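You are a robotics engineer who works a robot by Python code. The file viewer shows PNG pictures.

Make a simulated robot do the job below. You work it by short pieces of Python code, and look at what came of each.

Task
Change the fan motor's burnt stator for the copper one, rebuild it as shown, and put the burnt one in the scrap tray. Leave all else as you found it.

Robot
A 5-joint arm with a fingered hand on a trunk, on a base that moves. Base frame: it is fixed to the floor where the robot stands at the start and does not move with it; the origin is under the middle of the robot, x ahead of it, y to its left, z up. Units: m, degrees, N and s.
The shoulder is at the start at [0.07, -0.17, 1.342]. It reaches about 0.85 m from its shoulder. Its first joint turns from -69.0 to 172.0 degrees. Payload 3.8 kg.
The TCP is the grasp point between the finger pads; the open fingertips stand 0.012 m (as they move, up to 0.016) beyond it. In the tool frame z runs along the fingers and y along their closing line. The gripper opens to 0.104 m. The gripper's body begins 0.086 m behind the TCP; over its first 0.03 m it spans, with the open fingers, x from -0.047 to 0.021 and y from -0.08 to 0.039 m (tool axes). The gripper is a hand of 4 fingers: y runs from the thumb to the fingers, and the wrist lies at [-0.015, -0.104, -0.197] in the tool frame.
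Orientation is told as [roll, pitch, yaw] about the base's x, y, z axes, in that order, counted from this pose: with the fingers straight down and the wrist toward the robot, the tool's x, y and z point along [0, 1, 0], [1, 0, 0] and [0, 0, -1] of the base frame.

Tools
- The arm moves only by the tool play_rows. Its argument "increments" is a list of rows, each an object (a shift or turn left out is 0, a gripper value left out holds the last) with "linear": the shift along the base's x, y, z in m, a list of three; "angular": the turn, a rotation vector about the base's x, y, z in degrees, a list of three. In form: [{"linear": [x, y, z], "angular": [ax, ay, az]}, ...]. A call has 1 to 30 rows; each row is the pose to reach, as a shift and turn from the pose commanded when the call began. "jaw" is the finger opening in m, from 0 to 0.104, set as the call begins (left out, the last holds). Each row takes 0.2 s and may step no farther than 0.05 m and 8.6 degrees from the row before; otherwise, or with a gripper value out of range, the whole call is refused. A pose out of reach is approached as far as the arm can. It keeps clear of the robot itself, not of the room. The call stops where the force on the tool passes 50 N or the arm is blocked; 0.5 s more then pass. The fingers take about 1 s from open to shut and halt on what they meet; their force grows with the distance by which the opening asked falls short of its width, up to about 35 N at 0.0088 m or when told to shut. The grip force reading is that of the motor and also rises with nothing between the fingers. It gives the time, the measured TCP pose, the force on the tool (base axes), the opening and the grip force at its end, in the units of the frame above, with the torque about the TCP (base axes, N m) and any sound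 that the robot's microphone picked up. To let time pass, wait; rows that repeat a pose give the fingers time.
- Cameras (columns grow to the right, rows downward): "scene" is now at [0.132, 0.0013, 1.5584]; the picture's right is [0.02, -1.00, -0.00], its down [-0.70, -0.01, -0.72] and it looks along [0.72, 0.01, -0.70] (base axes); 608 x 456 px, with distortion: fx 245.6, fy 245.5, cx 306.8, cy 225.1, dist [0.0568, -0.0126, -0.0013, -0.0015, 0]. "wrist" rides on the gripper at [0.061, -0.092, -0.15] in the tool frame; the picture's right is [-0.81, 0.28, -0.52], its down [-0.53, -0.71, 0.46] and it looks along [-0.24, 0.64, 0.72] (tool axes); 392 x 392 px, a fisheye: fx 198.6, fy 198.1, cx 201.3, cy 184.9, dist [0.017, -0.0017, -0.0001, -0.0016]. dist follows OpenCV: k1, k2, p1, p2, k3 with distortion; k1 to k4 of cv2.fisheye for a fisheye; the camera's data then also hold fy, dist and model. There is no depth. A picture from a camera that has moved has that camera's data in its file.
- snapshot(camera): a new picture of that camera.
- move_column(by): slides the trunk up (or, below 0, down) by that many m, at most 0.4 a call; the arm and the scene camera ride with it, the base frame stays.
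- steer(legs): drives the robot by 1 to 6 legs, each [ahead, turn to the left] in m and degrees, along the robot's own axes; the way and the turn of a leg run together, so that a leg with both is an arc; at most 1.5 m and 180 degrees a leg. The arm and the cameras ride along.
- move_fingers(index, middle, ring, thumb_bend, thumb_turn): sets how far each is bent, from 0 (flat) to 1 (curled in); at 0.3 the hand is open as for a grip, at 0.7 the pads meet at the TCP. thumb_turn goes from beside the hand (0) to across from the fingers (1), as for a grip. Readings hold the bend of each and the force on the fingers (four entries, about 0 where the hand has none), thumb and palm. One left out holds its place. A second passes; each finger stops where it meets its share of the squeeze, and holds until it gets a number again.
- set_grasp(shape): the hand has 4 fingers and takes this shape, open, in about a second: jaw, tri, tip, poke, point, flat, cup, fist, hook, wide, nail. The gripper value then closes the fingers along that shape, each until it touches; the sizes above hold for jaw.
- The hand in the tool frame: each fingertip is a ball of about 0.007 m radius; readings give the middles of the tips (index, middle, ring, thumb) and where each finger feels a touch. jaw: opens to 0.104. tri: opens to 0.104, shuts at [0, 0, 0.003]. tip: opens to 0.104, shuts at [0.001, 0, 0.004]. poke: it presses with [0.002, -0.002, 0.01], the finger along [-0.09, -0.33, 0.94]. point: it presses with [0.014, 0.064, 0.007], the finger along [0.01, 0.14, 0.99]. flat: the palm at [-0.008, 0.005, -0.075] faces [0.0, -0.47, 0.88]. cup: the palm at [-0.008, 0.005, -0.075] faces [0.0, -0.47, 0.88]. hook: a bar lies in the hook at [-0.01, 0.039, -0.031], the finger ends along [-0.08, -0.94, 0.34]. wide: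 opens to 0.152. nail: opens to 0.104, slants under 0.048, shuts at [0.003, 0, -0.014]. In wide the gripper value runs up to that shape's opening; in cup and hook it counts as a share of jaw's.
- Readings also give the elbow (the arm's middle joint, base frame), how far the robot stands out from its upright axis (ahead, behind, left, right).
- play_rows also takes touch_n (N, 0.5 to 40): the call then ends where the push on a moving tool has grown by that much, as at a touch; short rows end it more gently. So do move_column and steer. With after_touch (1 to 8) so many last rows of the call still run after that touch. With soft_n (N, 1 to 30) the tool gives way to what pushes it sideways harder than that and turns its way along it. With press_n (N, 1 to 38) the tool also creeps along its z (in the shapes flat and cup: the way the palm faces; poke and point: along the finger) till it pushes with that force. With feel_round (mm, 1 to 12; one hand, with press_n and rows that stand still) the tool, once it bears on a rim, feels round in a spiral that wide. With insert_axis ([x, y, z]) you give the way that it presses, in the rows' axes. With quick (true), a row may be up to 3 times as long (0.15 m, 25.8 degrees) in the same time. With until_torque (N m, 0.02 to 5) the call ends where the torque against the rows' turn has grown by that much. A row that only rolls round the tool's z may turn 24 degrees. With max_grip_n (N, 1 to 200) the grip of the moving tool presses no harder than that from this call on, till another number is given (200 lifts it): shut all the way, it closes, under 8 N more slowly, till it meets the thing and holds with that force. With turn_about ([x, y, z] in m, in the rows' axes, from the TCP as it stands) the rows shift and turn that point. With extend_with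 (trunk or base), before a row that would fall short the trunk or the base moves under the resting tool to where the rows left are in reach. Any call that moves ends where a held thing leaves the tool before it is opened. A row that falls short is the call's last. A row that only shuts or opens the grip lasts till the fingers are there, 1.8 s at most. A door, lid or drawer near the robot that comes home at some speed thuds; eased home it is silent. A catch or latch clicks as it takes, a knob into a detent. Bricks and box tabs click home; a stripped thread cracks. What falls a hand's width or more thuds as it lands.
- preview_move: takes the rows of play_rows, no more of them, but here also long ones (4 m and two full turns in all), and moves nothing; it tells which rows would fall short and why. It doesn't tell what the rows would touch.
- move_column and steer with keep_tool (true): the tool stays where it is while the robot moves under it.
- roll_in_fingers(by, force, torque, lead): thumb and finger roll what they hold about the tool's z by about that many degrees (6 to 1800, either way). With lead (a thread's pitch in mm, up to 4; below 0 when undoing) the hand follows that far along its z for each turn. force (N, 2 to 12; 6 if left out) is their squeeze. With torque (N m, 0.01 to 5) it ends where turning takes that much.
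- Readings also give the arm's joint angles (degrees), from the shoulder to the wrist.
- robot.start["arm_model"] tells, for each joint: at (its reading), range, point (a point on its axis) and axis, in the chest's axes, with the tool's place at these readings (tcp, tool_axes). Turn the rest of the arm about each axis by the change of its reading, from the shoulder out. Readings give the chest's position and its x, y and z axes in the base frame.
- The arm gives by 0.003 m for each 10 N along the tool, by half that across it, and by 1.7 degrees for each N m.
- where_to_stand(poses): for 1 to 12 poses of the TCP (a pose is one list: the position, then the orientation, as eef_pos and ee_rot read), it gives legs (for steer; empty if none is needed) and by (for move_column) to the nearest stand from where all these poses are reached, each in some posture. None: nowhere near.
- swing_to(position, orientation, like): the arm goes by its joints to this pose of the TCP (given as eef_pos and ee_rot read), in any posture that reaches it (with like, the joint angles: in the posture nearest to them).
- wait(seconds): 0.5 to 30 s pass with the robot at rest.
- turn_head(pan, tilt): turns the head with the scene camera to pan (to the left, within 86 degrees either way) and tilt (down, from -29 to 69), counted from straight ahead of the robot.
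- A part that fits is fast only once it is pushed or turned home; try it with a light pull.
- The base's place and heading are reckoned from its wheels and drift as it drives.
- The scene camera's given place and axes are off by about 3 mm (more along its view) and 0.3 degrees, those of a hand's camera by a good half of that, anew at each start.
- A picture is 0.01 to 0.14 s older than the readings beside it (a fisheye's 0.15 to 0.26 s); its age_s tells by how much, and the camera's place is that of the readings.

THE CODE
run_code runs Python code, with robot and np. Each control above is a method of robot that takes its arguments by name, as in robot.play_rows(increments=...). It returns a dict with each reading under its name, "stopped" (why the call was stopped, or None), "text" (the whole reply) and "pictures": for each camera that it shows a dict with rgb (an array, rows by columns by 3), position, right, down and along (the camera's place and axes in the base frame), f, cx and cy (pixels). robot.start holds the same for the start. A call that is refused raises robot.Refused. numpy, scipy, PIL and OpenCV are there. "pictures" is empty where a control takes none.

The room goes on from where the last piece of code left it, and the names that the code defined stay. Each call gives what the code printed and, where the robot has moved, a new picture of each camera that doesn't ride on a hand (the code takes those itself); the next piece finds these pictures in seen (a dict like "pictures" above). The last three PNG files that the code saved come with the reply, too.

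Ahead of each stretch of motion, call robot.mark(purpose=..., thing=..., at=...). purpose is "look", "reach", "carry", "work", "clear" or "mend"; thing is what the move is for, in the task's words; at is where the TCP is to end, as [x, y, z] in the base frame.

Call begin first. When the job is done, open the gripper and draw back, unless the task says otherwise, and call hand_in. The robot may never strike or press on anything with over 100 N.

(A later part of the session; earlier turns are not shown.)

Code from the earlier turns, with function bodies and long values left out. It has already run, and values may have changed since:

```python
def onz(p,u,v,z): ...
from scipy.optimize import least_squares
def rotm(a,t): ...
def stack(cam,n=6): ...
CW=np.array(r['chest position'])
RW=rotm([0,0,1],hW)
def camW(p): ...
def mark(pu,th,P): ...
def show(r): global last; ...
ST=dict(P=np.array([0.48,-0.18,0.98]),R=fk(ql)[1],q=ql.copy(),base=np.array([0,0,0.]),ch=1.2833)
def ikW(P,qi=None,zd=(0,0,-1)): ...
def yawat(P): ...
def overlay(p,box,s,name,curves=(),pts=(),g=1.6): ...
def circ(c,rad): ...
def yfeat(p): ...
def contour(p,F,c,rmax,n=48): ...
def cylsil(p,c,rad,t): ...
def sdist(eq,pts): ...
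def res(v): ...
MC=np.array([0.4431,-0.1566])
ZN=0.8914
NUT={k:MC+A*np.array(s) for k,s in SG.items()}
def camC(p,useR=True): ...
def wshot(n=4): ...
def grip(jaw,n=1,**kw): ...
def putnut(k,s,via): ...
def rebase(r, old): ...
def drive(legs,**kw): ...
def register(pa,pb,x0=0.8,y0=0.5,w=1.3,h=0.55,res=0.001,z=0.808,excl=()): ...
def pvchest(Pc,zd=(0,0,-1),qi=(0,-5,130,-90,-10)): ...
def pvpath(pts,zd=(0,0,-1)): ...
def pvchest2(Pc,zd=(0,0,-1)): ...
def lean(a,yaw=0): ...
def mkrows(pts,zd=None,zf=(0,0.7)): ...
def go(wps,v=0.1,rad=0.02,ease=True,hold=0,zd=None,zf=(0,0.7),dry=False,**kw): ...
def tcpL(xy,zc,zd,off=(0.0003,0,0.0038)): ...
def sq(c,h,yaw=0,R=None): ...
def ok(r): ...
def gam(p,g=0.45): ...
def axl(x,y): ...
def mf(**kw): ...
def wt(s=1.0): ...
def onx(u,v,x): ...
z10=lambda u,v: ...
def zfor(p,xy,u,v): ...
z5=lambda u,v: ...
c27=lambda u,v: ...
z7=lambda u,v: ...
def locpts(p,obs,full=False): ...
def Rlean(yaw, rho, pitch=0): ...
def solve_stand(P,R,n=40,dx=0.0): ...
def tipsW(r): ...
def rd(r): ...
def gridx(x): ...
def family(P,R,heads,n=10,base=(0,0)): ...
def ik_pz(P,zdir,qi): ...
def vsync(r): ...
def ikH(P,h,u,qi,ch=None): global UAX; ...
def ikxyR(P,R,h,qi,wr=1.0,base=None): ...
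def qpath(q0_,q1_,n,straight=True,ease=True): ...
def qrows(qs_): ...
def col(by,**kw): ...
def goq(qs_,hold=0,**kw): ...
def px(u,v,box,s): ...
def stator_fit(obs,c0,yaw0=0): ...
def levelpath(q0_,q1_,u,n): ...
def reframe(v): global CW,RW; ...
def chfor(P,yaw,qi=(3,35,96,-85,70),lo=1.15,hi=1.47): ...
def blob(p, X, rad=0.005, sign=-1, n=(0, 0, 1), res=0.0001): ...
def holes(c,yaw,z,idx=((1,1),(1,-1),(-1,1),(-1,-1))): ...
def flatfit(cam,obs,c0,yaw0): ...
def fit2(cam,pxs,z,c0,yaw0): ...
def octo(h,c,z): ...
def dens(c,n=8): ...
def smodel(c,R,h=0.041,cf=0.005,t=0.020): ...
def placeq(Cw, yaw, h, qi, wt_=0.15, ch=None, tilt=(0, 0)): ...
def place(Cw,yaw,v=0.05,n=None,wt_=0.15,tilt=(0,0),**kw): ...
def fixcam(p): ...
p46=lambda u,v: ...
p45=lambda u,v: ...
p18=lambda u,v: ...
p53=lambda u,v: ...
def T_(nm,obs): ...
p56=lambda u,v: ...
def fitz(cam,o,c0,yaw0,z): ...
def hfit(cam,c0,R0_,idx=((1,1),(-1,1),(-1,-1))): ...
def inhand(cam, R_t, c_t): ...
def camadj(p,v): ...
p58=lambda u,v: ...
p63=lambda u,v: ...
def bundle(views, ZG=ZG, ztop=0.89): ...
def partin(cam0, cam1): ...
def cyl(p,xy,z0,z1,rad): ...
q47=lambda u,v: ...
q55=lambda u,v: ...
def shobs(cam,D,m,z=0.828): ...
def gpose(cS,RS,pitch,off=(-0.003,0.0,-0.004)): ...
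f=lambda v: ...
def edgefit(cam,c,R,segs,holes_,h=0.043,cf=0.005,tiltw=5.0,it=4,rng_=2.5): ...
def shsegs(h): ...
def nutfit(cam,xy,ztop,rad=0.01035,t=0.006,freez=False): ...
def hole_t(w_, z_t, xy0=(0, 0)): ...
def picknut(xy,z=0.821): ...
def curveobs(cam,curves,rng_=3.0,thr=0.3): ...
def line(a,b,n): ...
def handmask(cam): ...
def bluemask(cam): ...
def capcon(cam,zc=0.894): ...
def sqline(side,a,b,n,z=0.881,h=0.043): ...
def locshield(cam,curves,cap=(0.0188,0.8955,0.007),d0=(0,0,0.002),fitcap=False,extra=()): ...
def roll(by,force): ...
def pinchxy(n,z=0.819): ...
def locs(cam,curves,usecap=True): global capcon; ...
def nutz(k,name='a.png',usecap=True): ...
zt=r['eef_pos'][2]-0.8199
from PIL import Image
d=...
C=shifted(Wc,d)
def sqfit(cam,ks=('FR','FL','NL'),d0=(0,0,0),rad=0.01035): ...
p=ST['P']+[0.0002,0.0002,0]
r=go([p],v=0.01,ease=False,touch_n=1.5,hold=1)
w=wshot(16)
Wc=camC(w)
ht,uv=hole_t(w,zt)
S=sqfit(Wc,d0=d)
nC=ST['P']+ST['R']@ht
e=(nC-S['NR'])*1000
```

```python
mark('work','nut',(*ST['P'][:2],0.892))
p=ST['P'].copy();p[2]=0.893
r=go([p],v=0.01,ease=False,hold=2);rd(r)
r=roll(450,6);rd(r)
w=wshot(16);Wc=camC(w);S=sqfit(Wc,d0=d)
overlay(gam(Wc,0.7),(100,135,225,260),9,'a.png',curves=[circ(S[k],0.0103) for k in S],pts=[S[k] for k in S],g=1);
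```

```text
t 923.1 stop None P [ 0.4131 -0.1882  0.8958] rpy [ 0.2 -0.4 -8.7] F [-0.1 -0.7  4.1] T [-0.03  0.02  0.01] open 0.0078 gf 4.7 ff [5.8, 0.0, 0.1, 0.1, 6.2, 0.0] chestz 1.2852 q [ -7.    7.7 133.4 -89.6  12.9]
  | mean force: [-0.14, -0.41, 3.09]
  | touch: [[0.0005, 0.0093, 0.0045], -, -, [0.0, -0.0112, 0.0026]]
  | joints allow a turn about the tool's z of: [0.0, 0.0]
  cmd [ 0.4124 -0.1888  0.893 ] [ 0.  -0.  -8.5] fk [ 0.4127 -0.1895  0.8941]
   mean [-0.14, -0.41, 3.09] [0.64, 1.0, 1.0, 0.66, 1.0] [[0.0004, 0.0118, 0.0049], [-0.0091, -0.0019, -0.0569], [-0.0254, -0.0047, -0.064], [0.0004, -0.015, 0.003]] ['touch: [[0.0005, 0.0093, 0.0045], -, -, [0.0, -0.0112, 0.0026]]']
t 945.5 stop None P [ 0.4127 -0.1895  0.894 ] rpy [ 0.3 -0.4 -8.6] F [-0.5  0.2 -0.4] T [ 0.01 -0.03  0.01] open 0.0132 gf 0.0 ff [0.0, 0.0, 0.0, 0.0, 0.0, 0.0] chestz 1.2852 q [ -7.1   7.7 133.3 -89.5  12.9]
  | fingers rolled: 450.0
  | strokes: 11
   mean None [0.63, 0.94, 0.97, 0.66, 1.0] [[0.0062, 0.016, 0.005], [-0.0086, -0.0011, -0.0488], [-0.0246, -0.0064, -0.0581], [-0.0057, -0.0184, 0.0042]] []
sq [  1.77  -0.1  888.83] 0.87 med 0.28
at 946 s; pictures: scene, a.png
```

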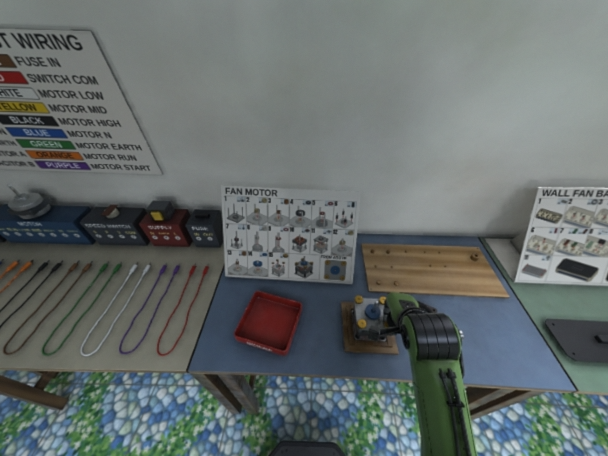

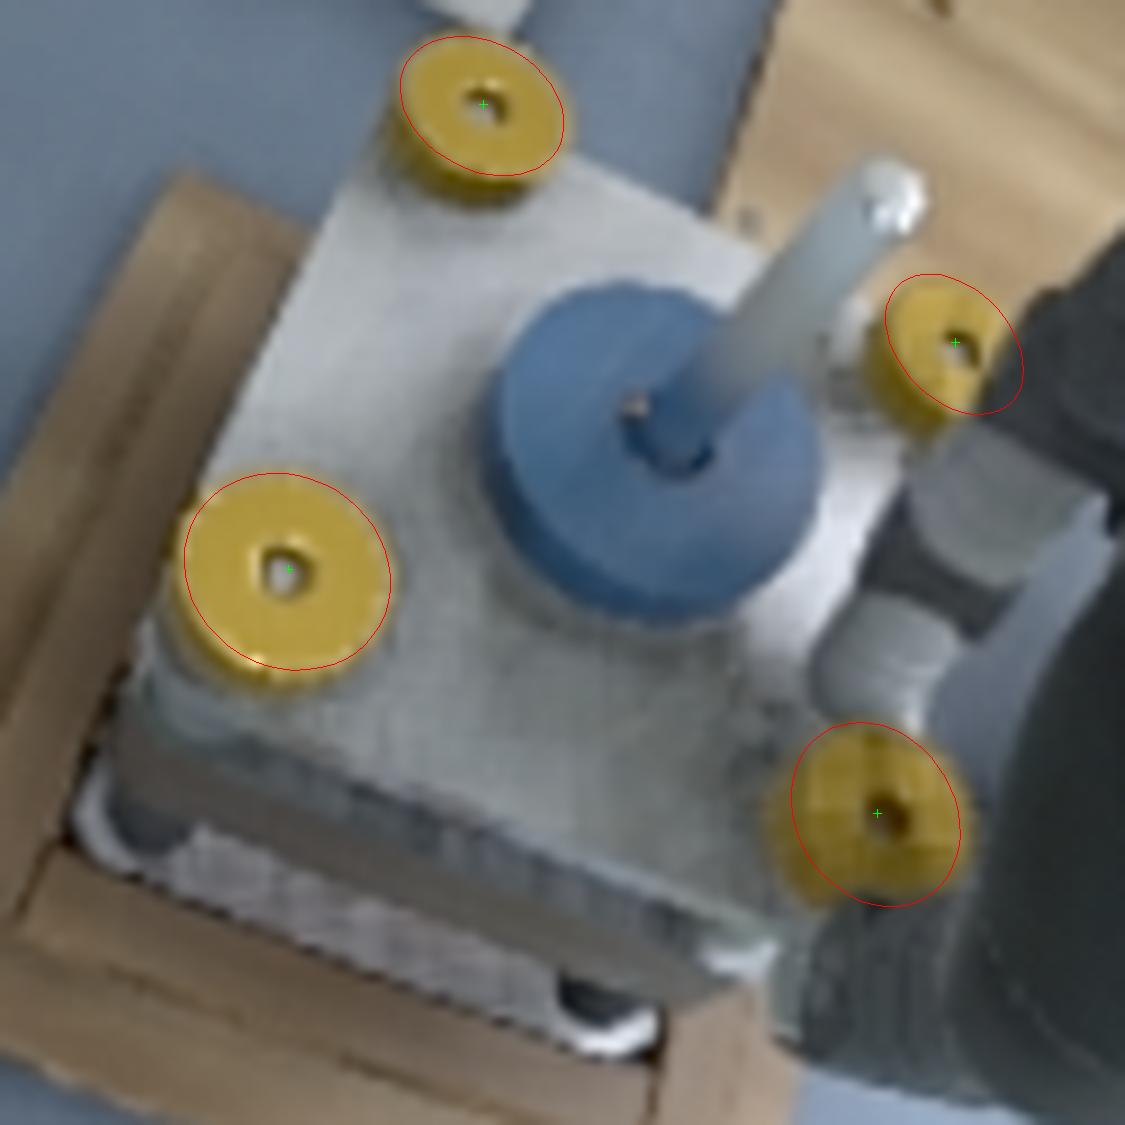

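```python
r=roll(450,6);rd(r)
w=wshot(16);Wc=camC(w);S=sqfit(Wc,d0=d)
a=overlay(gam(Wc,0.7),(165,195,225,255),9,None,curves=[circ(S[k],0.0103) for k in S],pts=[S[k] for k in S],g=1)
if 'too hard' not in r['text']:
    p=ST['P'].copy();p[2]=0.8917
    r=go([p],v=0.01,ease=False,hold=1)
    r=roll(450,10);rd(r);print(r['text'][:400])
w=wshot(16);Wc=camC(w);S=sqfit(Wc,d0=d)
b=overlay(gam(Wc,0.7),(165,195,225,255),9,None,curves=[circ(S[k],0.0103) for k in S],pts=[S[k] for k in S],g=1)
Image.fromarray(np.hstack([a,b])).save('a.png')
```

```text
t 972.0 stop None P [ 0.4129 -0.1891  0.894 ] rpy [-0.1 -0.4 -8.3] F [-0.2 -0.   0.1] T [-0.01  0.03 -0.06] open 0.0242 gf 0.0 ff [0.0, 0.1, 0.0, 0.0, 0.0, 0.0] chestz 1.2852 q [ -7.2   7.6 133.3 -89.3  12.4]
  | mean force: [-0.13, 0.22, 0.17]
  | fingers rolled: 439.0
  | strokes: 12
   mean [-0.13, 0.22, 0.17] [0.61, 0.92, 0.95, 0.61, 1.0] [[0.0042, 0.0183, 0.0047], [-0.0081, -0.0028, -0.0469], [-0.0248, -0.0049, -0.0556], [-0.0039, -0.0216, 0.0031]] []
sq [  1.36   0.13 888.94] -0.25 med 0.28
t 972.5 stop None P [ 0.4127 -0.1899  0.8941] rpy [ 0.  -0.3 -8.5] F [-0.5  0.6  0.6] T [-0.01 -0.04  0.02] open 0.0239 gf 0.0 ff [0.0, 0.0, 0.1, 0.1, 0.0, 0.0] chestz 1.2852 q [ -7.3   7.6 133.1 -89.1  12.4]
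  | joints allow a turn about the tool's z of: [0.0, 0.0]
  cmd [ 0.4124 -0.1888  0.8917] [ 0.  -0.  -8.4] fk [ 0.4119 -0.1893  0.8913]
t 993.1 stop it turns too hard, or the strokes slip, at about 0.13 N m P [ 0.4125 -0.1899  0.894 ] rpy [ 0.  -0.3 -8.5] F [0.3 0.3 0.9] T [-0.01 -0.    0.02] open 0.0227 gf 0.0 ff [0.0, 0.0, 0.1, 0.0, 0.1, 0.1] chestz 1.2852 q [ -7.3   7.6 133.1 -89.   12.5]
  | mean force: [0.23, 0.44, 0.38]
  | fingers rolled: 348.0
  | strokes: 9
  | stopped: it turns too hard, or the strokes slip, at about 0.13 N m
   mean [0.23, 0.44, 0.38] [0.6, 0.92, 0.94, 0.6, 1.0] [[0.0008, 0.0188, 0.0032], [-0.0072, -0.0015, -0.0461], [-0.0247, -0.0056, -0.0545], [0.0002, -0.0211, 0.0028]] []
t: 993.1
eef_pos: [0.9019, -0.0047, 0.894]
ee_rot: [0.0, -0.3, -35.8]
force: [0.4, 0.1, 0.9]
mean force: [0.23, 0.44, 0.38]
wrist_torque: [-0.01, 0.0, 0.02]
opening: 0.0227
grasp_force: 0.0
shape: tip
bend: [0.6, 0.92, 0.94, 0.6, 1.0]
finger forces: [0.0, 0.0, 0.1, 0.0, 0.1, 0.1]
fingertips: [[0.0008, 0.0188, 0.0032], [-0.0072, -0.0015, -0.0461], [-0.0247, -0.0056, -0.0545], [0.0002, -0.0211, 0.00
sq [  0.68  -0.08 889.75] 0.05 med 0.19
at 993 s; pictures: scene, a.png
```

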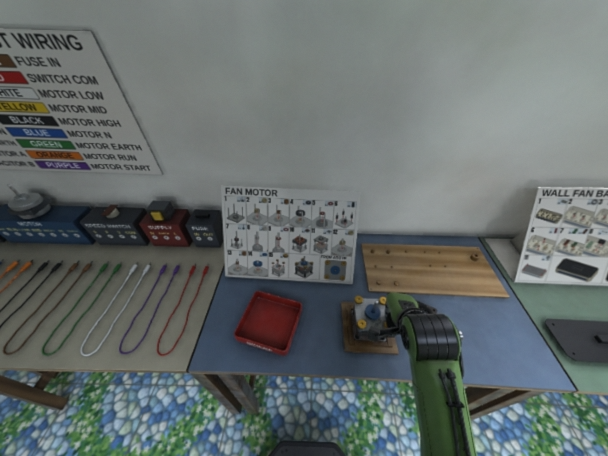

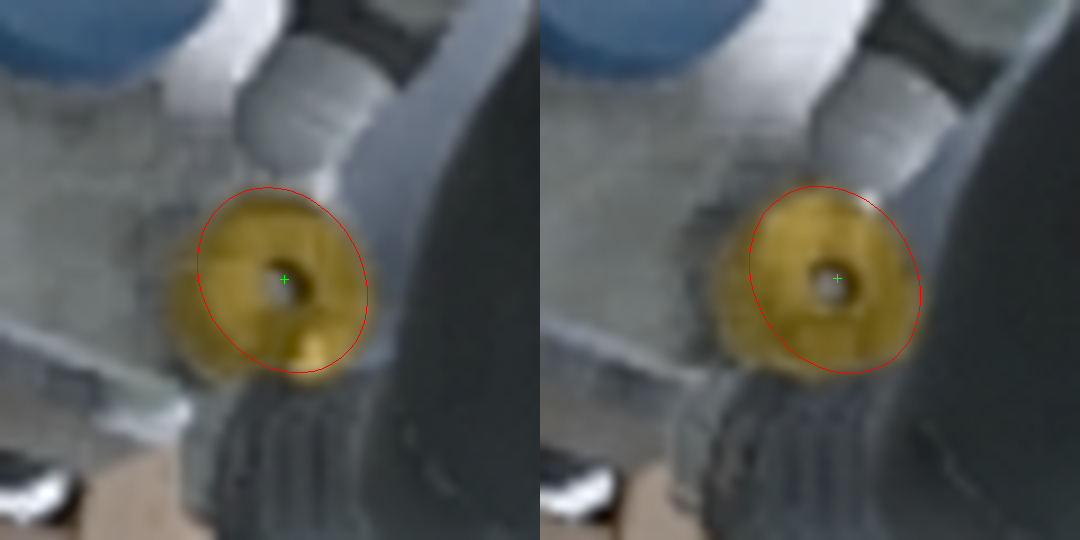

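```python
sc=stack('scene',12);Sc=camW(sc)
print(Sc['position'])
overlay(Sc,(215,270,335,375),9,'a.png',g=1.5);
```

```text
[0.1317 0.0031 1.5035]
at 993 s; pictures: a.png
```

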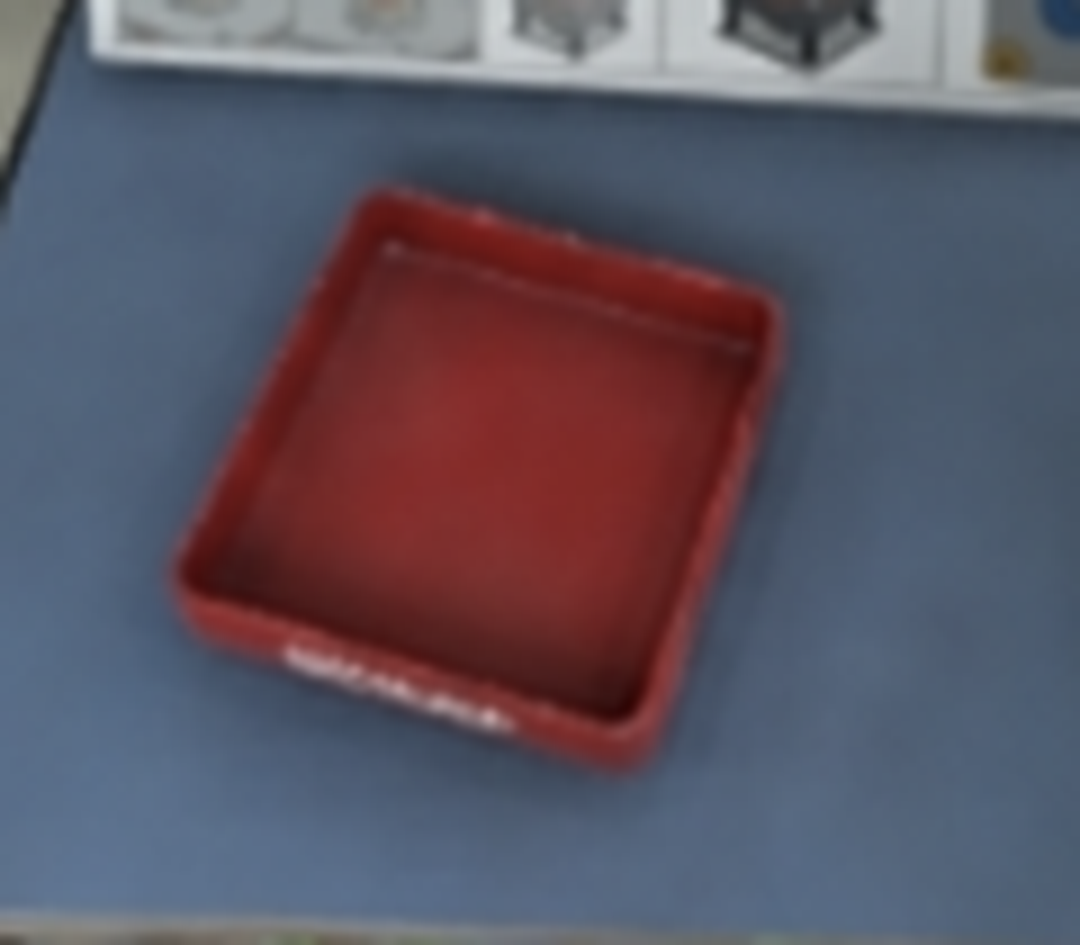

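```python
def px2(x,y): return (x/9+215-.5,y/9+270-.5)
rim=[(368,182),(790,295),(652,740),(168,590)]
for z in (0.83,0.84):
    Q=np.array([onz(Sc,*px2(*p),z) for p in rim]);print(z,Q.round(4),Q.mean(0),np.linalg.norm(Q-np.roll(Q,1,0),axis=1))
    print('yaw',np.degrees(np.arctan2(*(Q[0]+Q[1]-Q[2]-Q[3])[1::-1])),np.degrees(np.arctan2(*(Q[0]+Q[3]-Q[2]-Q[1])[1::-1]))-90)
print('floor far corners',onz(Sc,*px2(385,245),0.804),onz(Sc,*px2(752,348),0.804))
print('outer near bottom',onz(Sc,*px2(635,780),0.801),onz(Sc,*px2(195,640),0.801))
ch0=ST['ch']
for dz in (0,0.02,0.04,0.06):
    ST['ch']=ch0+dz;print(dz,yawat((0.396,-0.318,0.8195)),yawat((0.396,-0.318,0.88)))
ST['ch']=ch0
print(CW,RW)
```

```text
0.83 [[0.5338 0.174  0.83  ]
 [0.4959 0.0278 0.83  ]
 [0.3597 0.0606 0.83  ]
 [0.3975 0.2076 0.83  ]] [0.4467 0.1175 0.83  ] [0.1404 0.1511 0.1402 0.1517]
yaw -13.694317705694429 -14.47740096910421
0.84 [[0.5278 0.1715 0.84  ]
 [0.4905 0.0274 0.84  ]
 [0.3563 0.0598 0.84  ]
 [0.3936 0.2045 0.84  ]] [0.442  0.1158 0.84  ] [0.1383 0.1488 0.1381 0.1495]
yaw -13.694317705694415 -14.47740096910421
floor far corners [0.525  0.1702 0.804 ] [0.4905 0.0406 0.804 ]
outer near bottom [0.3586 0.0671 0.801 ] [0.3945 0.2044 0.801 ]
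0 (np.float64(-33.79), np.float64(0.0), array([-15.,  28., 120., -76.,  49.])) (np.float64(-41.82), np.float64(0.0), array([-11.,  30., 129., -93.,  55.]))
0.02 (np.float64(-31.49), np.float64(0.0), array([-16.,  27., 116., -71.,  47.])) (np.float64(-39.05), np.float64(0.0), array([-13.,  30., 126., -87.,  53.]))
0.04 (np.float64(-29.42), np.float64(0.0), array([-16.,  26., 112., -66.,  44.])) (np.float64(-36.37), np.float64(0.0), array([-14.,  29., 123., -82.,  51.]))
0.06 (np.float64(-27.59), np.float64(0.0), array([-16.,  25., 109., -61.,  42.])) (np.float64(-33.85), np.float64(0.0), array([-15.,  28., 120., -76.,  49.]))
[0.6223 0.3532 0.    ] [[ 0.8887  0.4584  0.    ]
 [-0.4584  0.8887  0.    ]
 [ 0.      0.      1.    ]]
at 993 s; pictures: none, as the robot has not moved
```

```python
p=ST['P']+[-0.002,-0.004,0.034]
mark('clear','nut',p)
r=go([ST['P']+[0,0,0.02],p],v=0.05,jaw=0.034,hold=1)
w=wshot(16);Wc=camC(w);WM=Wc
S=sqfit(Wc,ks=('FR','FL','NL'),d0=(0,0,0.002))
overlay(gam(Wc,0.7),(100,140,215,255),9,'b.png',curves=[circ(S[k],0.0103) for k in S],pts=[S[k] for k in S],g=1)
hov=(0.398,-0.318,0.885)
mark('reach','burnt stator',(0.398,-0.318,0.8195))
r=go([(0.402,-0.27,0.925),hov],v=0.1,rad=0.03,hold=1)
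r=robot.set_grasp(shape='tri');show(r);rd(r)
w=wshot(16);Wc=camC(w)
Image.fromarray(np.uint8(np.clip(gam(Wc,0.7)['rgb'],0,255))).resize((1176,1176),Image.BICUBIC).save('a.png')
```

```text
t 994.5 stop None P [ 0.4112 -0.1926  0.9285] rpy [ -0.   -0.3 -10.3] F [ 1.4 -0.5  0. ] T [ 0.03 -0.02  0.01] open 0.03 gf 0.1 ff [0.1, 0.1, 0.1, 0.0, 0.0, 0.0] chestz 1.2852 q [ -3.8   8.6 137.9 -97.6  14.3]
  | joints allow a turn about the tool's z of: [0.0, 0.0]
  cmd [ 0.4104 -0.1928  0.9257] [ -0.    0.  -10.4] fk [ 0.4096 -0.1928  0.9256]
sq [  1.15  -0.8  889.59] -0.21 med 0.21
t 996.5 stop None P [ 0.3968 -0.3183  0.8866] rpy [  0.1  -0.3 -42.3] F [-0.3  0.2  1.2] T [ 0.04 -0.   -0.01] open 0.03 gf 0.1 ff [0.0, 0.0, 0.1, 0.0, 0.0, 0.0] chestz 1.2852 q [-10.2  30.3 129.  -93.6  55.2]
  | joints allow a turn about the tool's z of: [0.0, 0.0]
  cmd [ 0.398 -0.318  0.885] [  0.   -0.  -42.4] fk [ 0.3972 -0.3189  0.8847]
t 997.4 stop None P [ 0.3968 -0.3185  0.8863] rpy [  0.1  -0.3 -42.3] F [0.1 0.4 0. ] T [-0.01  0.04  0.01] open 0.0928 gf 0.1 ff [0.0, 0.0, 0.1, 0.1, 0.0, 0.0] chestz 1.2852 q [-10.2  30.3 129.  -93.6  55.2]
   mean None [0.31, 0.35, 0.95, 0.35, 0.98] [[0.0084, 0.0573, 0.0041], [-0.0084, 0.0531, 0.004], [-0.0253, -0.0068, -0.0548], [-0.0001, -0.0591, 0.002]] []
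at 998 s; pictures: scene, b.png, a.png
```

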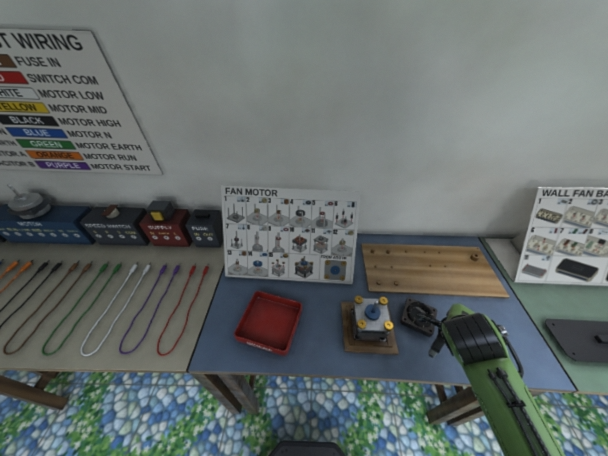

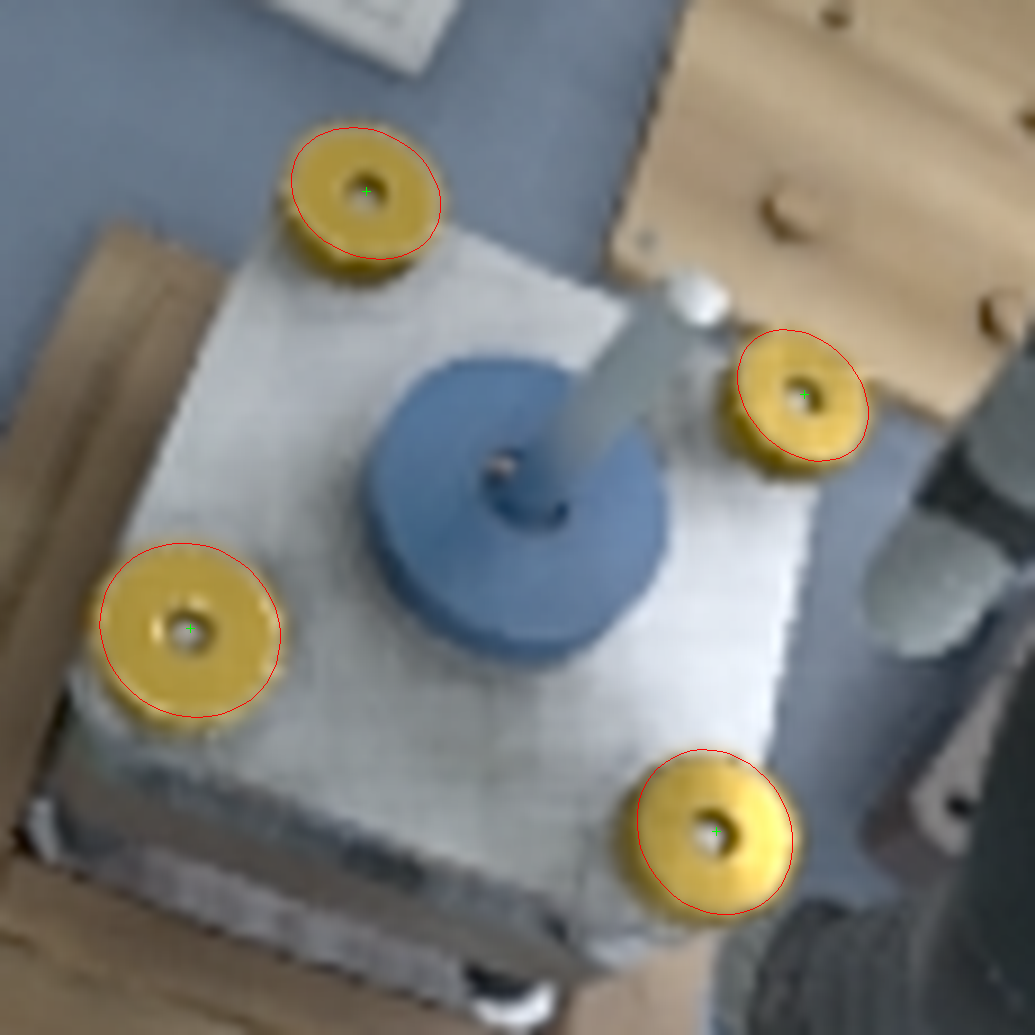

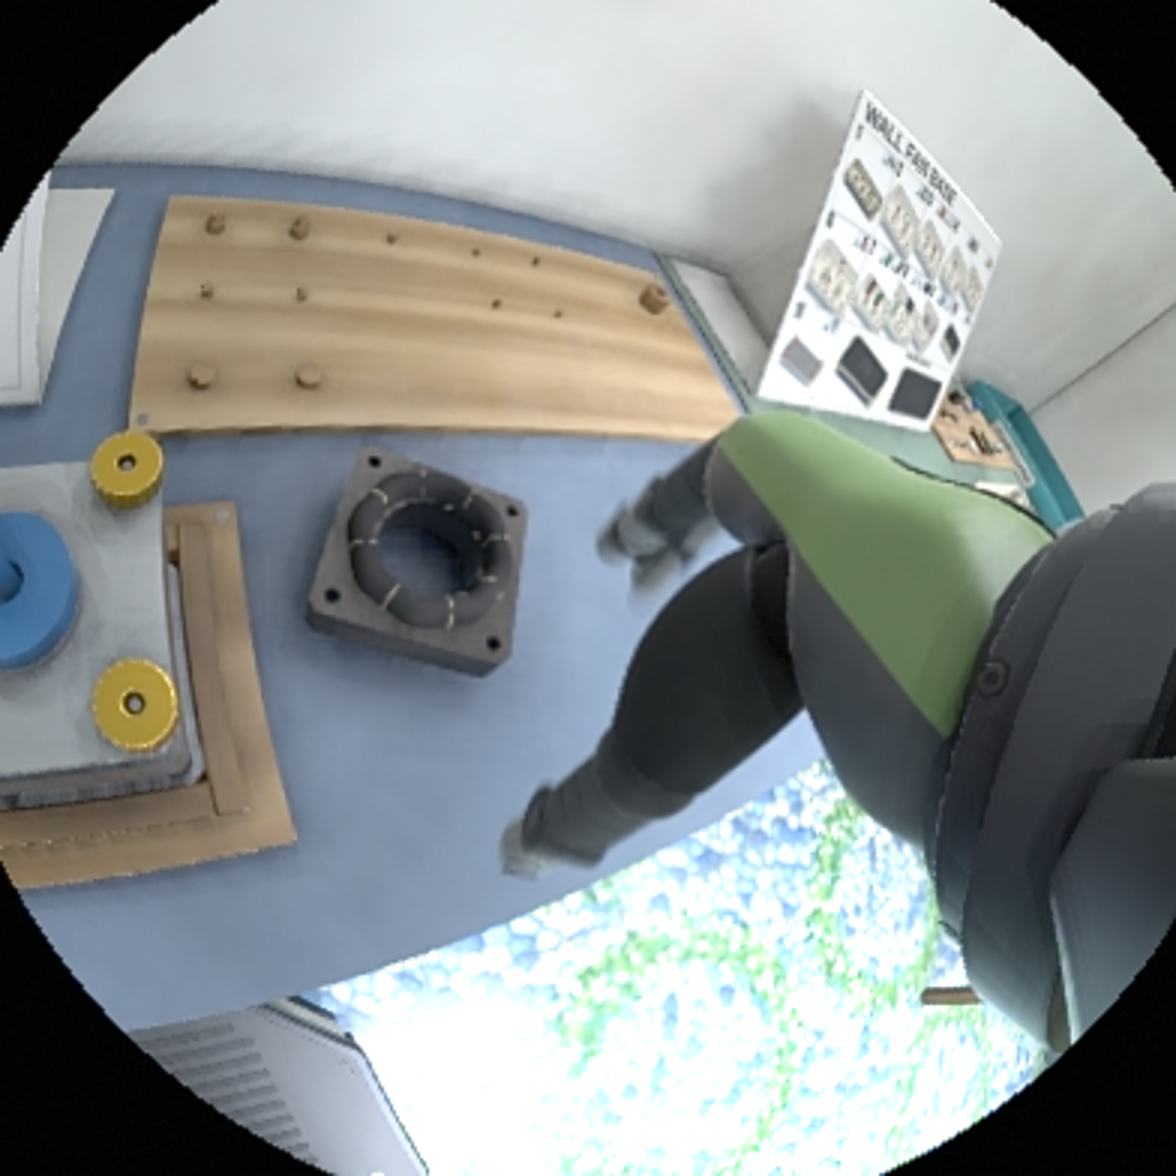

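```python
w=wshot(16);Wc=camC(w)
uvs=[(375,461),(511,511),(332,596),(494,643)]
Q=np.array([onz(Wc,u/3-.33,v/3-.33,0.830) for u,v in uvs]);print(Q,Q.mean(0))
c0=Q.mean(0)[:2];y0=np.degrees(np.arctan2(*(Q[0]+Q[1]-Q[2]-Q[3])[1::-1]));print(y0)
obs=[(X,blob(Wc,P_)[0]) for X,P_ in holes(c0,y0,0.830)]
print(flatfit(Wc,obs,(*c0,0.83),y0));v,e=fitz(Wc,obs,c0,y0,0.830);print(v,e)
sc=stack('scene',12);Sc=camW(sc)
def sq(c,yaw,z,h=0.041):
    R=rotm([0,0,1],np.radians(yaw));return np.array([np.array([*c,z])+R@[h*a,h*b,0] for a,b in((1,1),(1,-1),(-1,-1),(-1,1),(1,1))])
overlay(Sc,(335,280,455,360),9,'b.png',curves=[sq(v[:2],v[2],0.83),sq(MC,0,0.881,0.043)],g=1.5)
overlay(gam(Wc,0.7),(50,130,200,280),7,'a.png',curves=[sq(v[:2],v[2],0.83),sq(v[:2],v[2],0.808)],pts=[p for X,p in holes(v[:2],v[2],0.83)],g=1)
print(yawat((*v[:2],0.8195)),yawat((*v[:2],0.85)))
```

```text
[[ 0.5155 -0.2854  0.83  ]
 [ 0.4869 -0.3435  0.83  ]
 [ 0.4561 -0.2565  0.83  ]
 [ 0.4279 -0.3157  0.83  ]] [ 0.4716 -0.3003  0.83  ]
-25.558616734183037
(array([  0.4725,  -0.3011,   0.828 , -25.8326]), np.float64(0.05043234210680225))
[  0.4716  -0.3003 -25.8284] 0.32915381769846874
(np.float64(-28.65), np.float64(0.0), array([ -2.,  21., 109., -75.,  36.])) (np.float64(-30.91), np.float64(0.0), array([ -0.,  22., 113., -82.,  38.]))
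at 998 s; pictures: b.png, a.png
```

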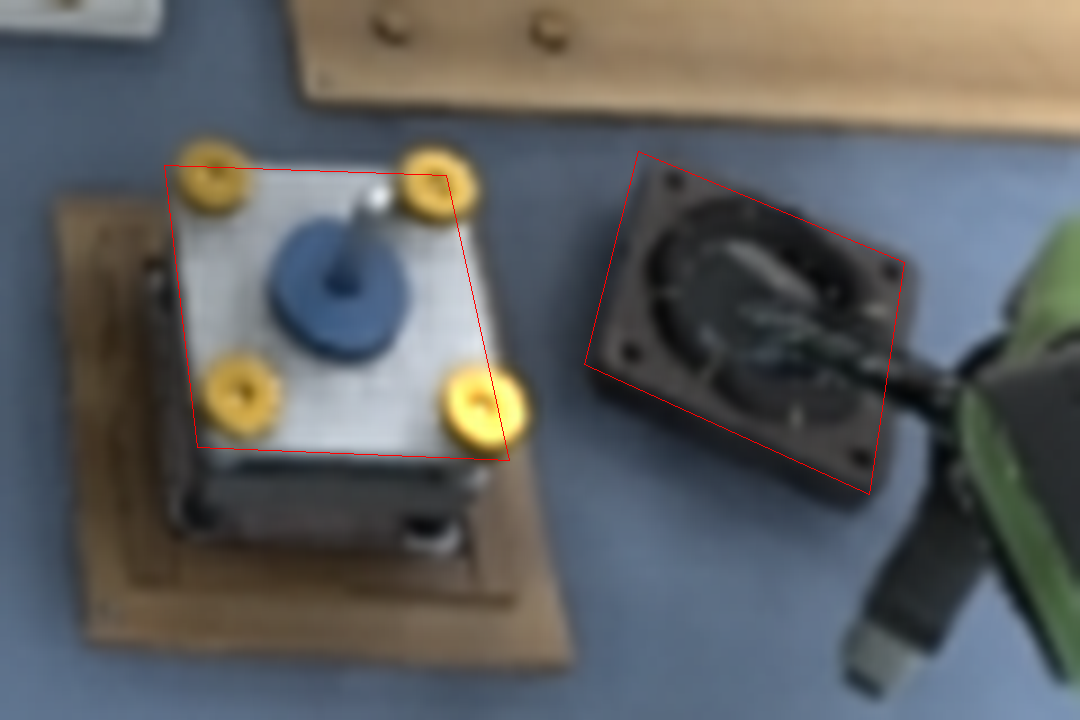

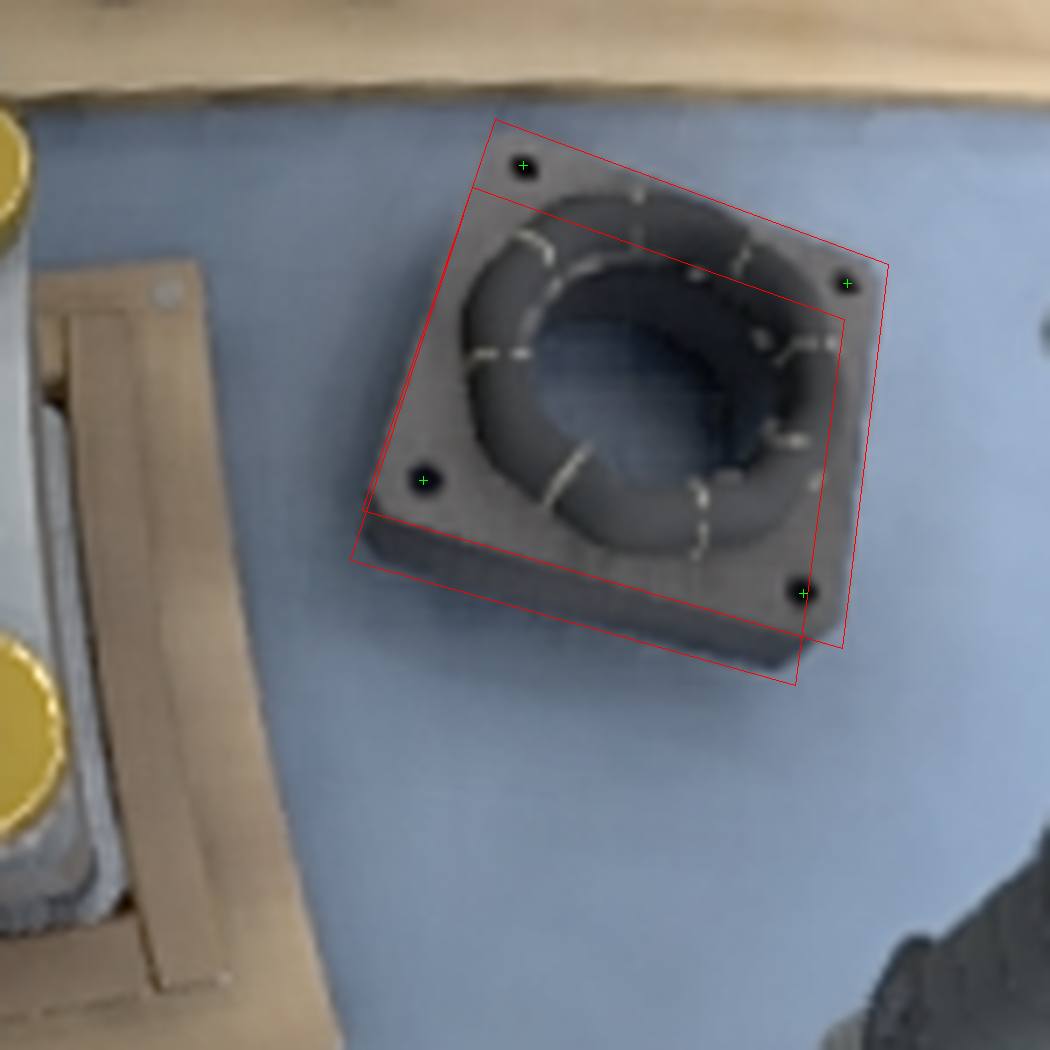

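```python
SB=v[:2].copy();SY=v[2]
Rg=ikW((*SB,0.8195))[2];G=np.array([*SB,0.8195])-Rg@[0,-0.002,0];print(G)
mark('reach','burnt stator',G)
r=go([(G[0],G[1],0.882),(G[0],G[1],0.85)],v=0.08,rad=0.02,hold=2,jaw=0.104);rd(r)
w=wshot(16);Wc=camC(w)
ob=[]
for X,P_ in holes(SB,SY,0.830):
    ob.append((X,blob(Wc,P_)[0]))
print(flatfit(Wc,ob,(*SB,0.83),SY));v,e=fitz(Wc,ob,SB,SY,0.828);print(v,e,'in tool',ST['R'].T@(np.array([*v[:2],0.828])-ST['P']))
overlay(gam(Wc,0.7),(90,120,260,310),6,'a.png',curves=[sq(v[:2],v[2],0.828),sq(v[:2],v[2],0.808)],pts=[p for X,p in holes(v[:2],v[2],0.828)],g=1);
```

```text
[ 0.4734 -0.3012  0.8195]
t 1000.0 stop None P [ 0.4728 -0.3022  0.8509] rpy [  0.1  -0.2 -31.1] F [0.1 0.  0.7] T [ 0.04 -0.01  0.02] open 0.0986 gf 0.0 ff [0.0, 0.0, 0.0, 0.0, 0.0, 0.0] chestz 1.2852 q [ -0.1  21.7 112.9 -81.9  37.8]
  | mean force: [-0.07, 0.09, -0.13]
  | joints allow a turn about the tool's z of: [0.0, 0.0]
  cmd [ 0.4734 -0.3012  0.85  ] [  0.   -0.  -31.1] fk [ 0.472  -0.3018  0.8495]
   mean [-0.07, 0.09, -0.13] [0.3, 0.3, 0.95, 0.33, 0.97] [[0.0079, 0.0587, 0.003], [-0.0096, 0.0589, 0.0039], [-0.0253, -0.0068, -0.0548], [0.0007, -0.0599, 0.0023]] []
(array([  0.476 ,  -0.3075,   0.8158, -25.8262]), np.float64(5.464870954561945))
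[  0.4731  -0.3014 -25.7827] 7.575342654447979 in tool [-0.0003 -0.0002  0.022 ]
at 1000 s; pictures: scene, a.png
```

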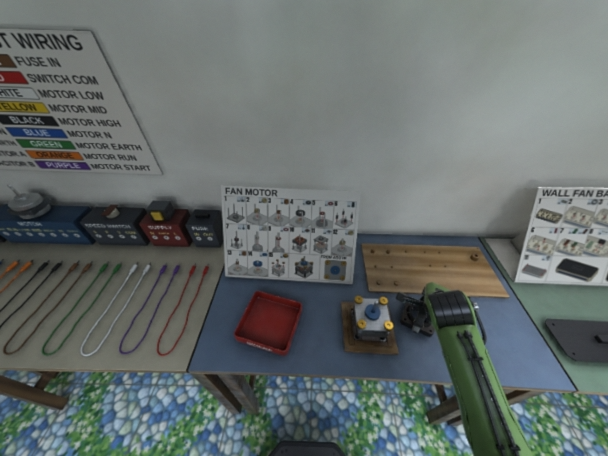

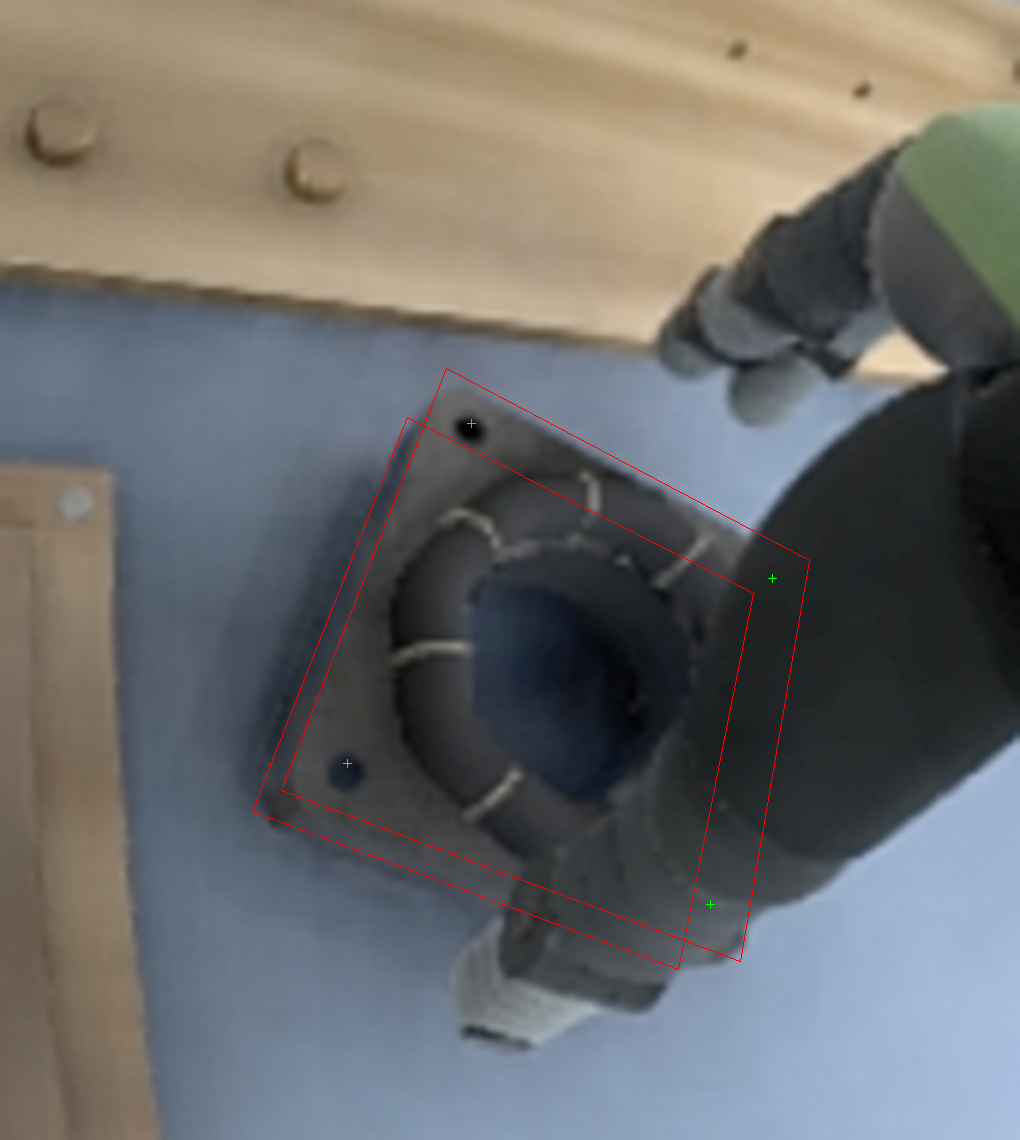

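```python
r=go([(G[0]+0.0003,G[1],0.8180)],v=0.04,ease=False,touch_n=5,hold=1);rd(r)
if r['stopped'] is None:
    r=grip(0.070,n=2,max_grip_n=26);rd(r)
    r=robot.wait(seconds=0.5) if False else r
w=wshot(16);Wc=camC(w)
ob=[(X,blob(Wc,P_)[0]) for X,P_ in holes(SB,-28,0.828,idx=((1,1),(-1,1)))]
v,e=fitz(Wc,ob,SB,-28,0.828);print(v,e,'in tool',ST['R'].T@(np.array([*v[:2],0.828])-ST['P']))
overlay(gam(Wc,0.7),(90,120,260,310),6,'a.png',curves=[sq(v[:2],v[2],0.828),sq(v[:2],v[2],0.808)],pts=[p for X,p in holes(v[:2],v[2],0.828)],g=1);
```

```text
t 1001.7 stop None P [ 0.4735 -0.3007  0.8201] rpy [  0.1   0.  -28.8] F [-0.2  0.6  0.1] T [-0.    0.02  0.01] open 0.0986 gf 0.0 ff [0.0, 0.0, 0.0, 0.0, 0.2, 0.0] chestz 1.2852 q [ -1.4  20.6 107.9 -74.8  35.8]
  | joints allow a turn about the tool's z of: [0.0, 0.0]
  cmd [ 0.4737 -0.3012  0.818 ] [ -0.   -0.  -28.7] fk [ 0.4739 -0.3015  0.8182]
   mean None [0.3, 0.3, 0.95, 0.33, 0.97] [[0.0079, 0.0587, 0.003], [-0.0096, 0.0589, 0.0039], [-0.0253, -0.0068, -0.0548], [0.0007, -0.0599, 0.0023]] []
t 1003.2 stop None P [ 0.4724 -0.301   0.8195] rpy [  0.    0.1 -28.8] F [-2.4  0.5 -0.2] T [0.03 0.04 0.  ] open 0.0742 gf 20.5 ff [11.6, 11.0, 0.0, 0.1, 24.9, 0.0] chestz 1.2852 q [ -1.4  20.5 107.9 -74.9  35.8]
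  | mean force: [-0.73, 1.3, 0.14]
  | touch: [[0.0078, 0.0415, 0.0037], [-0.0095, 0.042, 0.0038], -, [-0.0002, -0.0405, 0.0035]]
  | joints allow a turn about the tool's z of: [0.0, 0.0]
[[0.0077, 0.046, 0.0039], [-0.0094, 0.0471, 0.0036], [-0.0253, -0.0074, -0.0616], [0.0006, -0.0451, 0.0027]]
   mean [-0.73, 1.3, 0.14] [0.4, 0.4, 0.99, 0.46, 0.99] [[0.0077, 0.046, 0.0039], [-0.0094, 0.0471, 0.0036], [-0.0253, -0.0074, -0.0616], [0.0006, -0.0451, 0.0027]] ['touch: [[0.0078, 0.0415, 0.0037], [-0.0095, 0.042, 0.0038], -, [-0.0002, -0.0405, 0.0035]]']
[  0.473   -0.3028 -25.6522] 0.009195183255968686 in tool [-0.0017  0.0002 -0.01  ]
at 1003 s; pictures: scene, a.png
```

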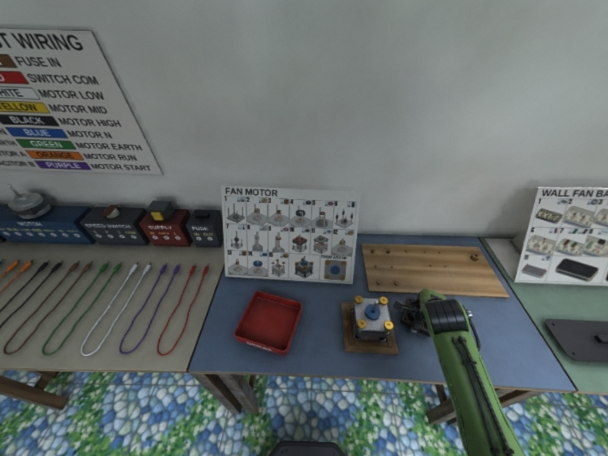

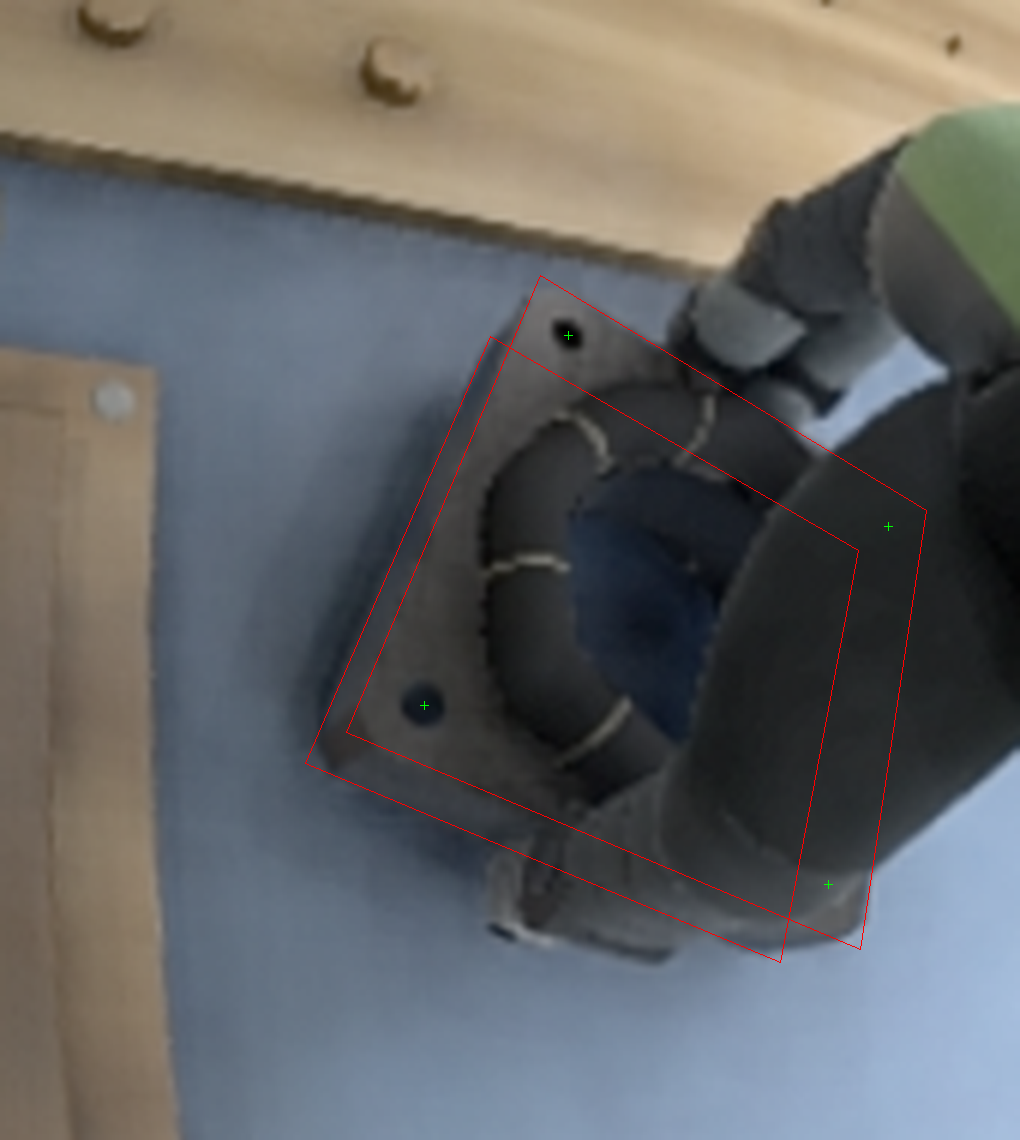

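```python
TR=np.array([0.444,0.1165])
mark('carry','burnt stator',(*TR,0.822))
r=go([ST['P']+[0,0,0.025]],v=0.04,hold=2);rd(r)
w=wshot(12);Wc=camC(w);zt_=ST['P'][2]+0.010
ob=[(X,blob(Wc,P_)[0]) for X,P_ in holes(ST['P'][:2]+[-0.0007,-0.0016],-28,zt_,idx=((1,1),(-1,1)))]
v,e=fitz(Wc,ob,SB,-28,zt_);print(v,e,'in tool',ST['R'].T@(np.array([*v[:2],zt_])-ST['P']),[o[1] for o in ob])
overlay(gam(Wc,0.7),(90,120,260,310),5,'a.png',curves=[sq(v[:2],v[2],zt_)],pts=[p for X,p in holes(v[:2],v[2],zt_)],g=1)
print([l for l in r['text'].split('\n') if 'out' in l or 'elbow' in l])
for tgt in [(0.425,-0.172,0.985),(0.415,-0.20,0.985),(0.40,-0.235,0.985)]:
    try: go([(0.455,-0.29,0.975),tgt],v=0.09,rad=0.04,dry=True)
    except AssertionError as e: print(tgt,e)
print(robot.start['arm_model'])
```

```text
t 1005.4 stop None P [ 0.4749 -0.3006  0.8444] rpy [  0.1  -0.2 -30.4] F [-0.7  0.2 -7. ] T [0.   0.01 0.02] open 0.0752 gf 20.7 ff [9.6, 9.7, 0.0, 0.0, 19.4, 0.0] chestz 1.287 q [ -0.4  21.4 111.9 -80.2  37.3]
  | mean force: [-0.01, -0.01, -6.89]
  | touch: [[0.008, 0.0417, 0.0044], [-0.0099, 0.0433, 0.0033], -, [0.001, -0.0402, 0.0034]]
  | joints allow a turn about the tool's z of: [0.0, 0.0]
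  cmd [ 0.4737 -0.3012  0.843 ] [  0.   -0.  -30.5] fk [ 0.4733 -0.3011  0.845 ]
   mean [-0.01, -0.01, -6.89] [0.39, 0.39, 1.0, 0.46, 0.99] [[0.0077, 0.046, 0.0039], [-0.0094, 0.0471, 0.0036], [-0.0252, -0.0035, -0.0652], [0.0013, -0.0443, 0.0029]] ['touch: [[0.008, 0.0417, 0.0044], [-0.0099, 0.0433, 0.0033], -, [0.001, -0.0402, 0.0034]]']
[  0.4733  -0.3029 -28.1054] 0.009361202733060736 in tool [-0.0016  0.0005 -0.01  ] [array([184.7573, 175.1319]), array([160.1334, 236.037 ])]
['elbow: [0.5774, 0.0503, 0.9719]', "joints allow a turn about the tool's z of: [0.0, 0.0]", 'stands out: [0.533, 0.272, 0.309, 0.362]']
every row is in reach 14 [   7.8    4.3  140.9 -112.     7.1] [ 0.  -0.  -5.6]
every row is in reach 13 [   6.3   10.   142.6 -113.1   16.7] [ -0.   -0.  -13.9]
(0.4, -0.235, 0.985) ('unreachable', array([ 0.4  , -0.235,  0.985]), np.float64(0.004746784319801558), array([   4.0442,   17.3312,  144.    , -115.    ,   29.5893]))
{'at': [-52.99, 128.76, 0.0, 136.47, 0.0, -46.46, 128.76], 'range': [[-66.0, 170.0], [-23.0, 147.0], [0.0, 0.0], [2.0, 144.0], [0.0, 0.0], [-115.0, 115.0], [-172.0, 172.0]], 'point': [[0.0699, -0.1001, 0.0001], [0.0699, -0.1693, 0.0001], [0.1209, -0.2487, 0.0385], [0.2575, -0.434, 0.1045], [0.2854, -0.3986, 0.0203], [0.2955, -0.2897, -0.1384], [0.3286, -0.2897, -0.1823]], 'axis': [[0.0, -1.0, 0.0002], [-0.6019, 0.0002, 0.7985], [0.0, 0.0, 0.0], [0.6226, 0.6262, 0.4692], [0.0, 0.0, 0.0], [0.6226, 0.6262, 0.4692], [0.6019, 0.0, -0.7986]], 'slides': [False, False, False, False, False, False, False], 'tcp': [0.3999, -0.2747, -0.3356], 'tool_axes': [[-0.0001, 1.0, -0.0001], [1.0, 0.0001, 0.0], [0.0, -0.0001, -1.0]]}
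at 1005 s; pictures: scene, a.png
```

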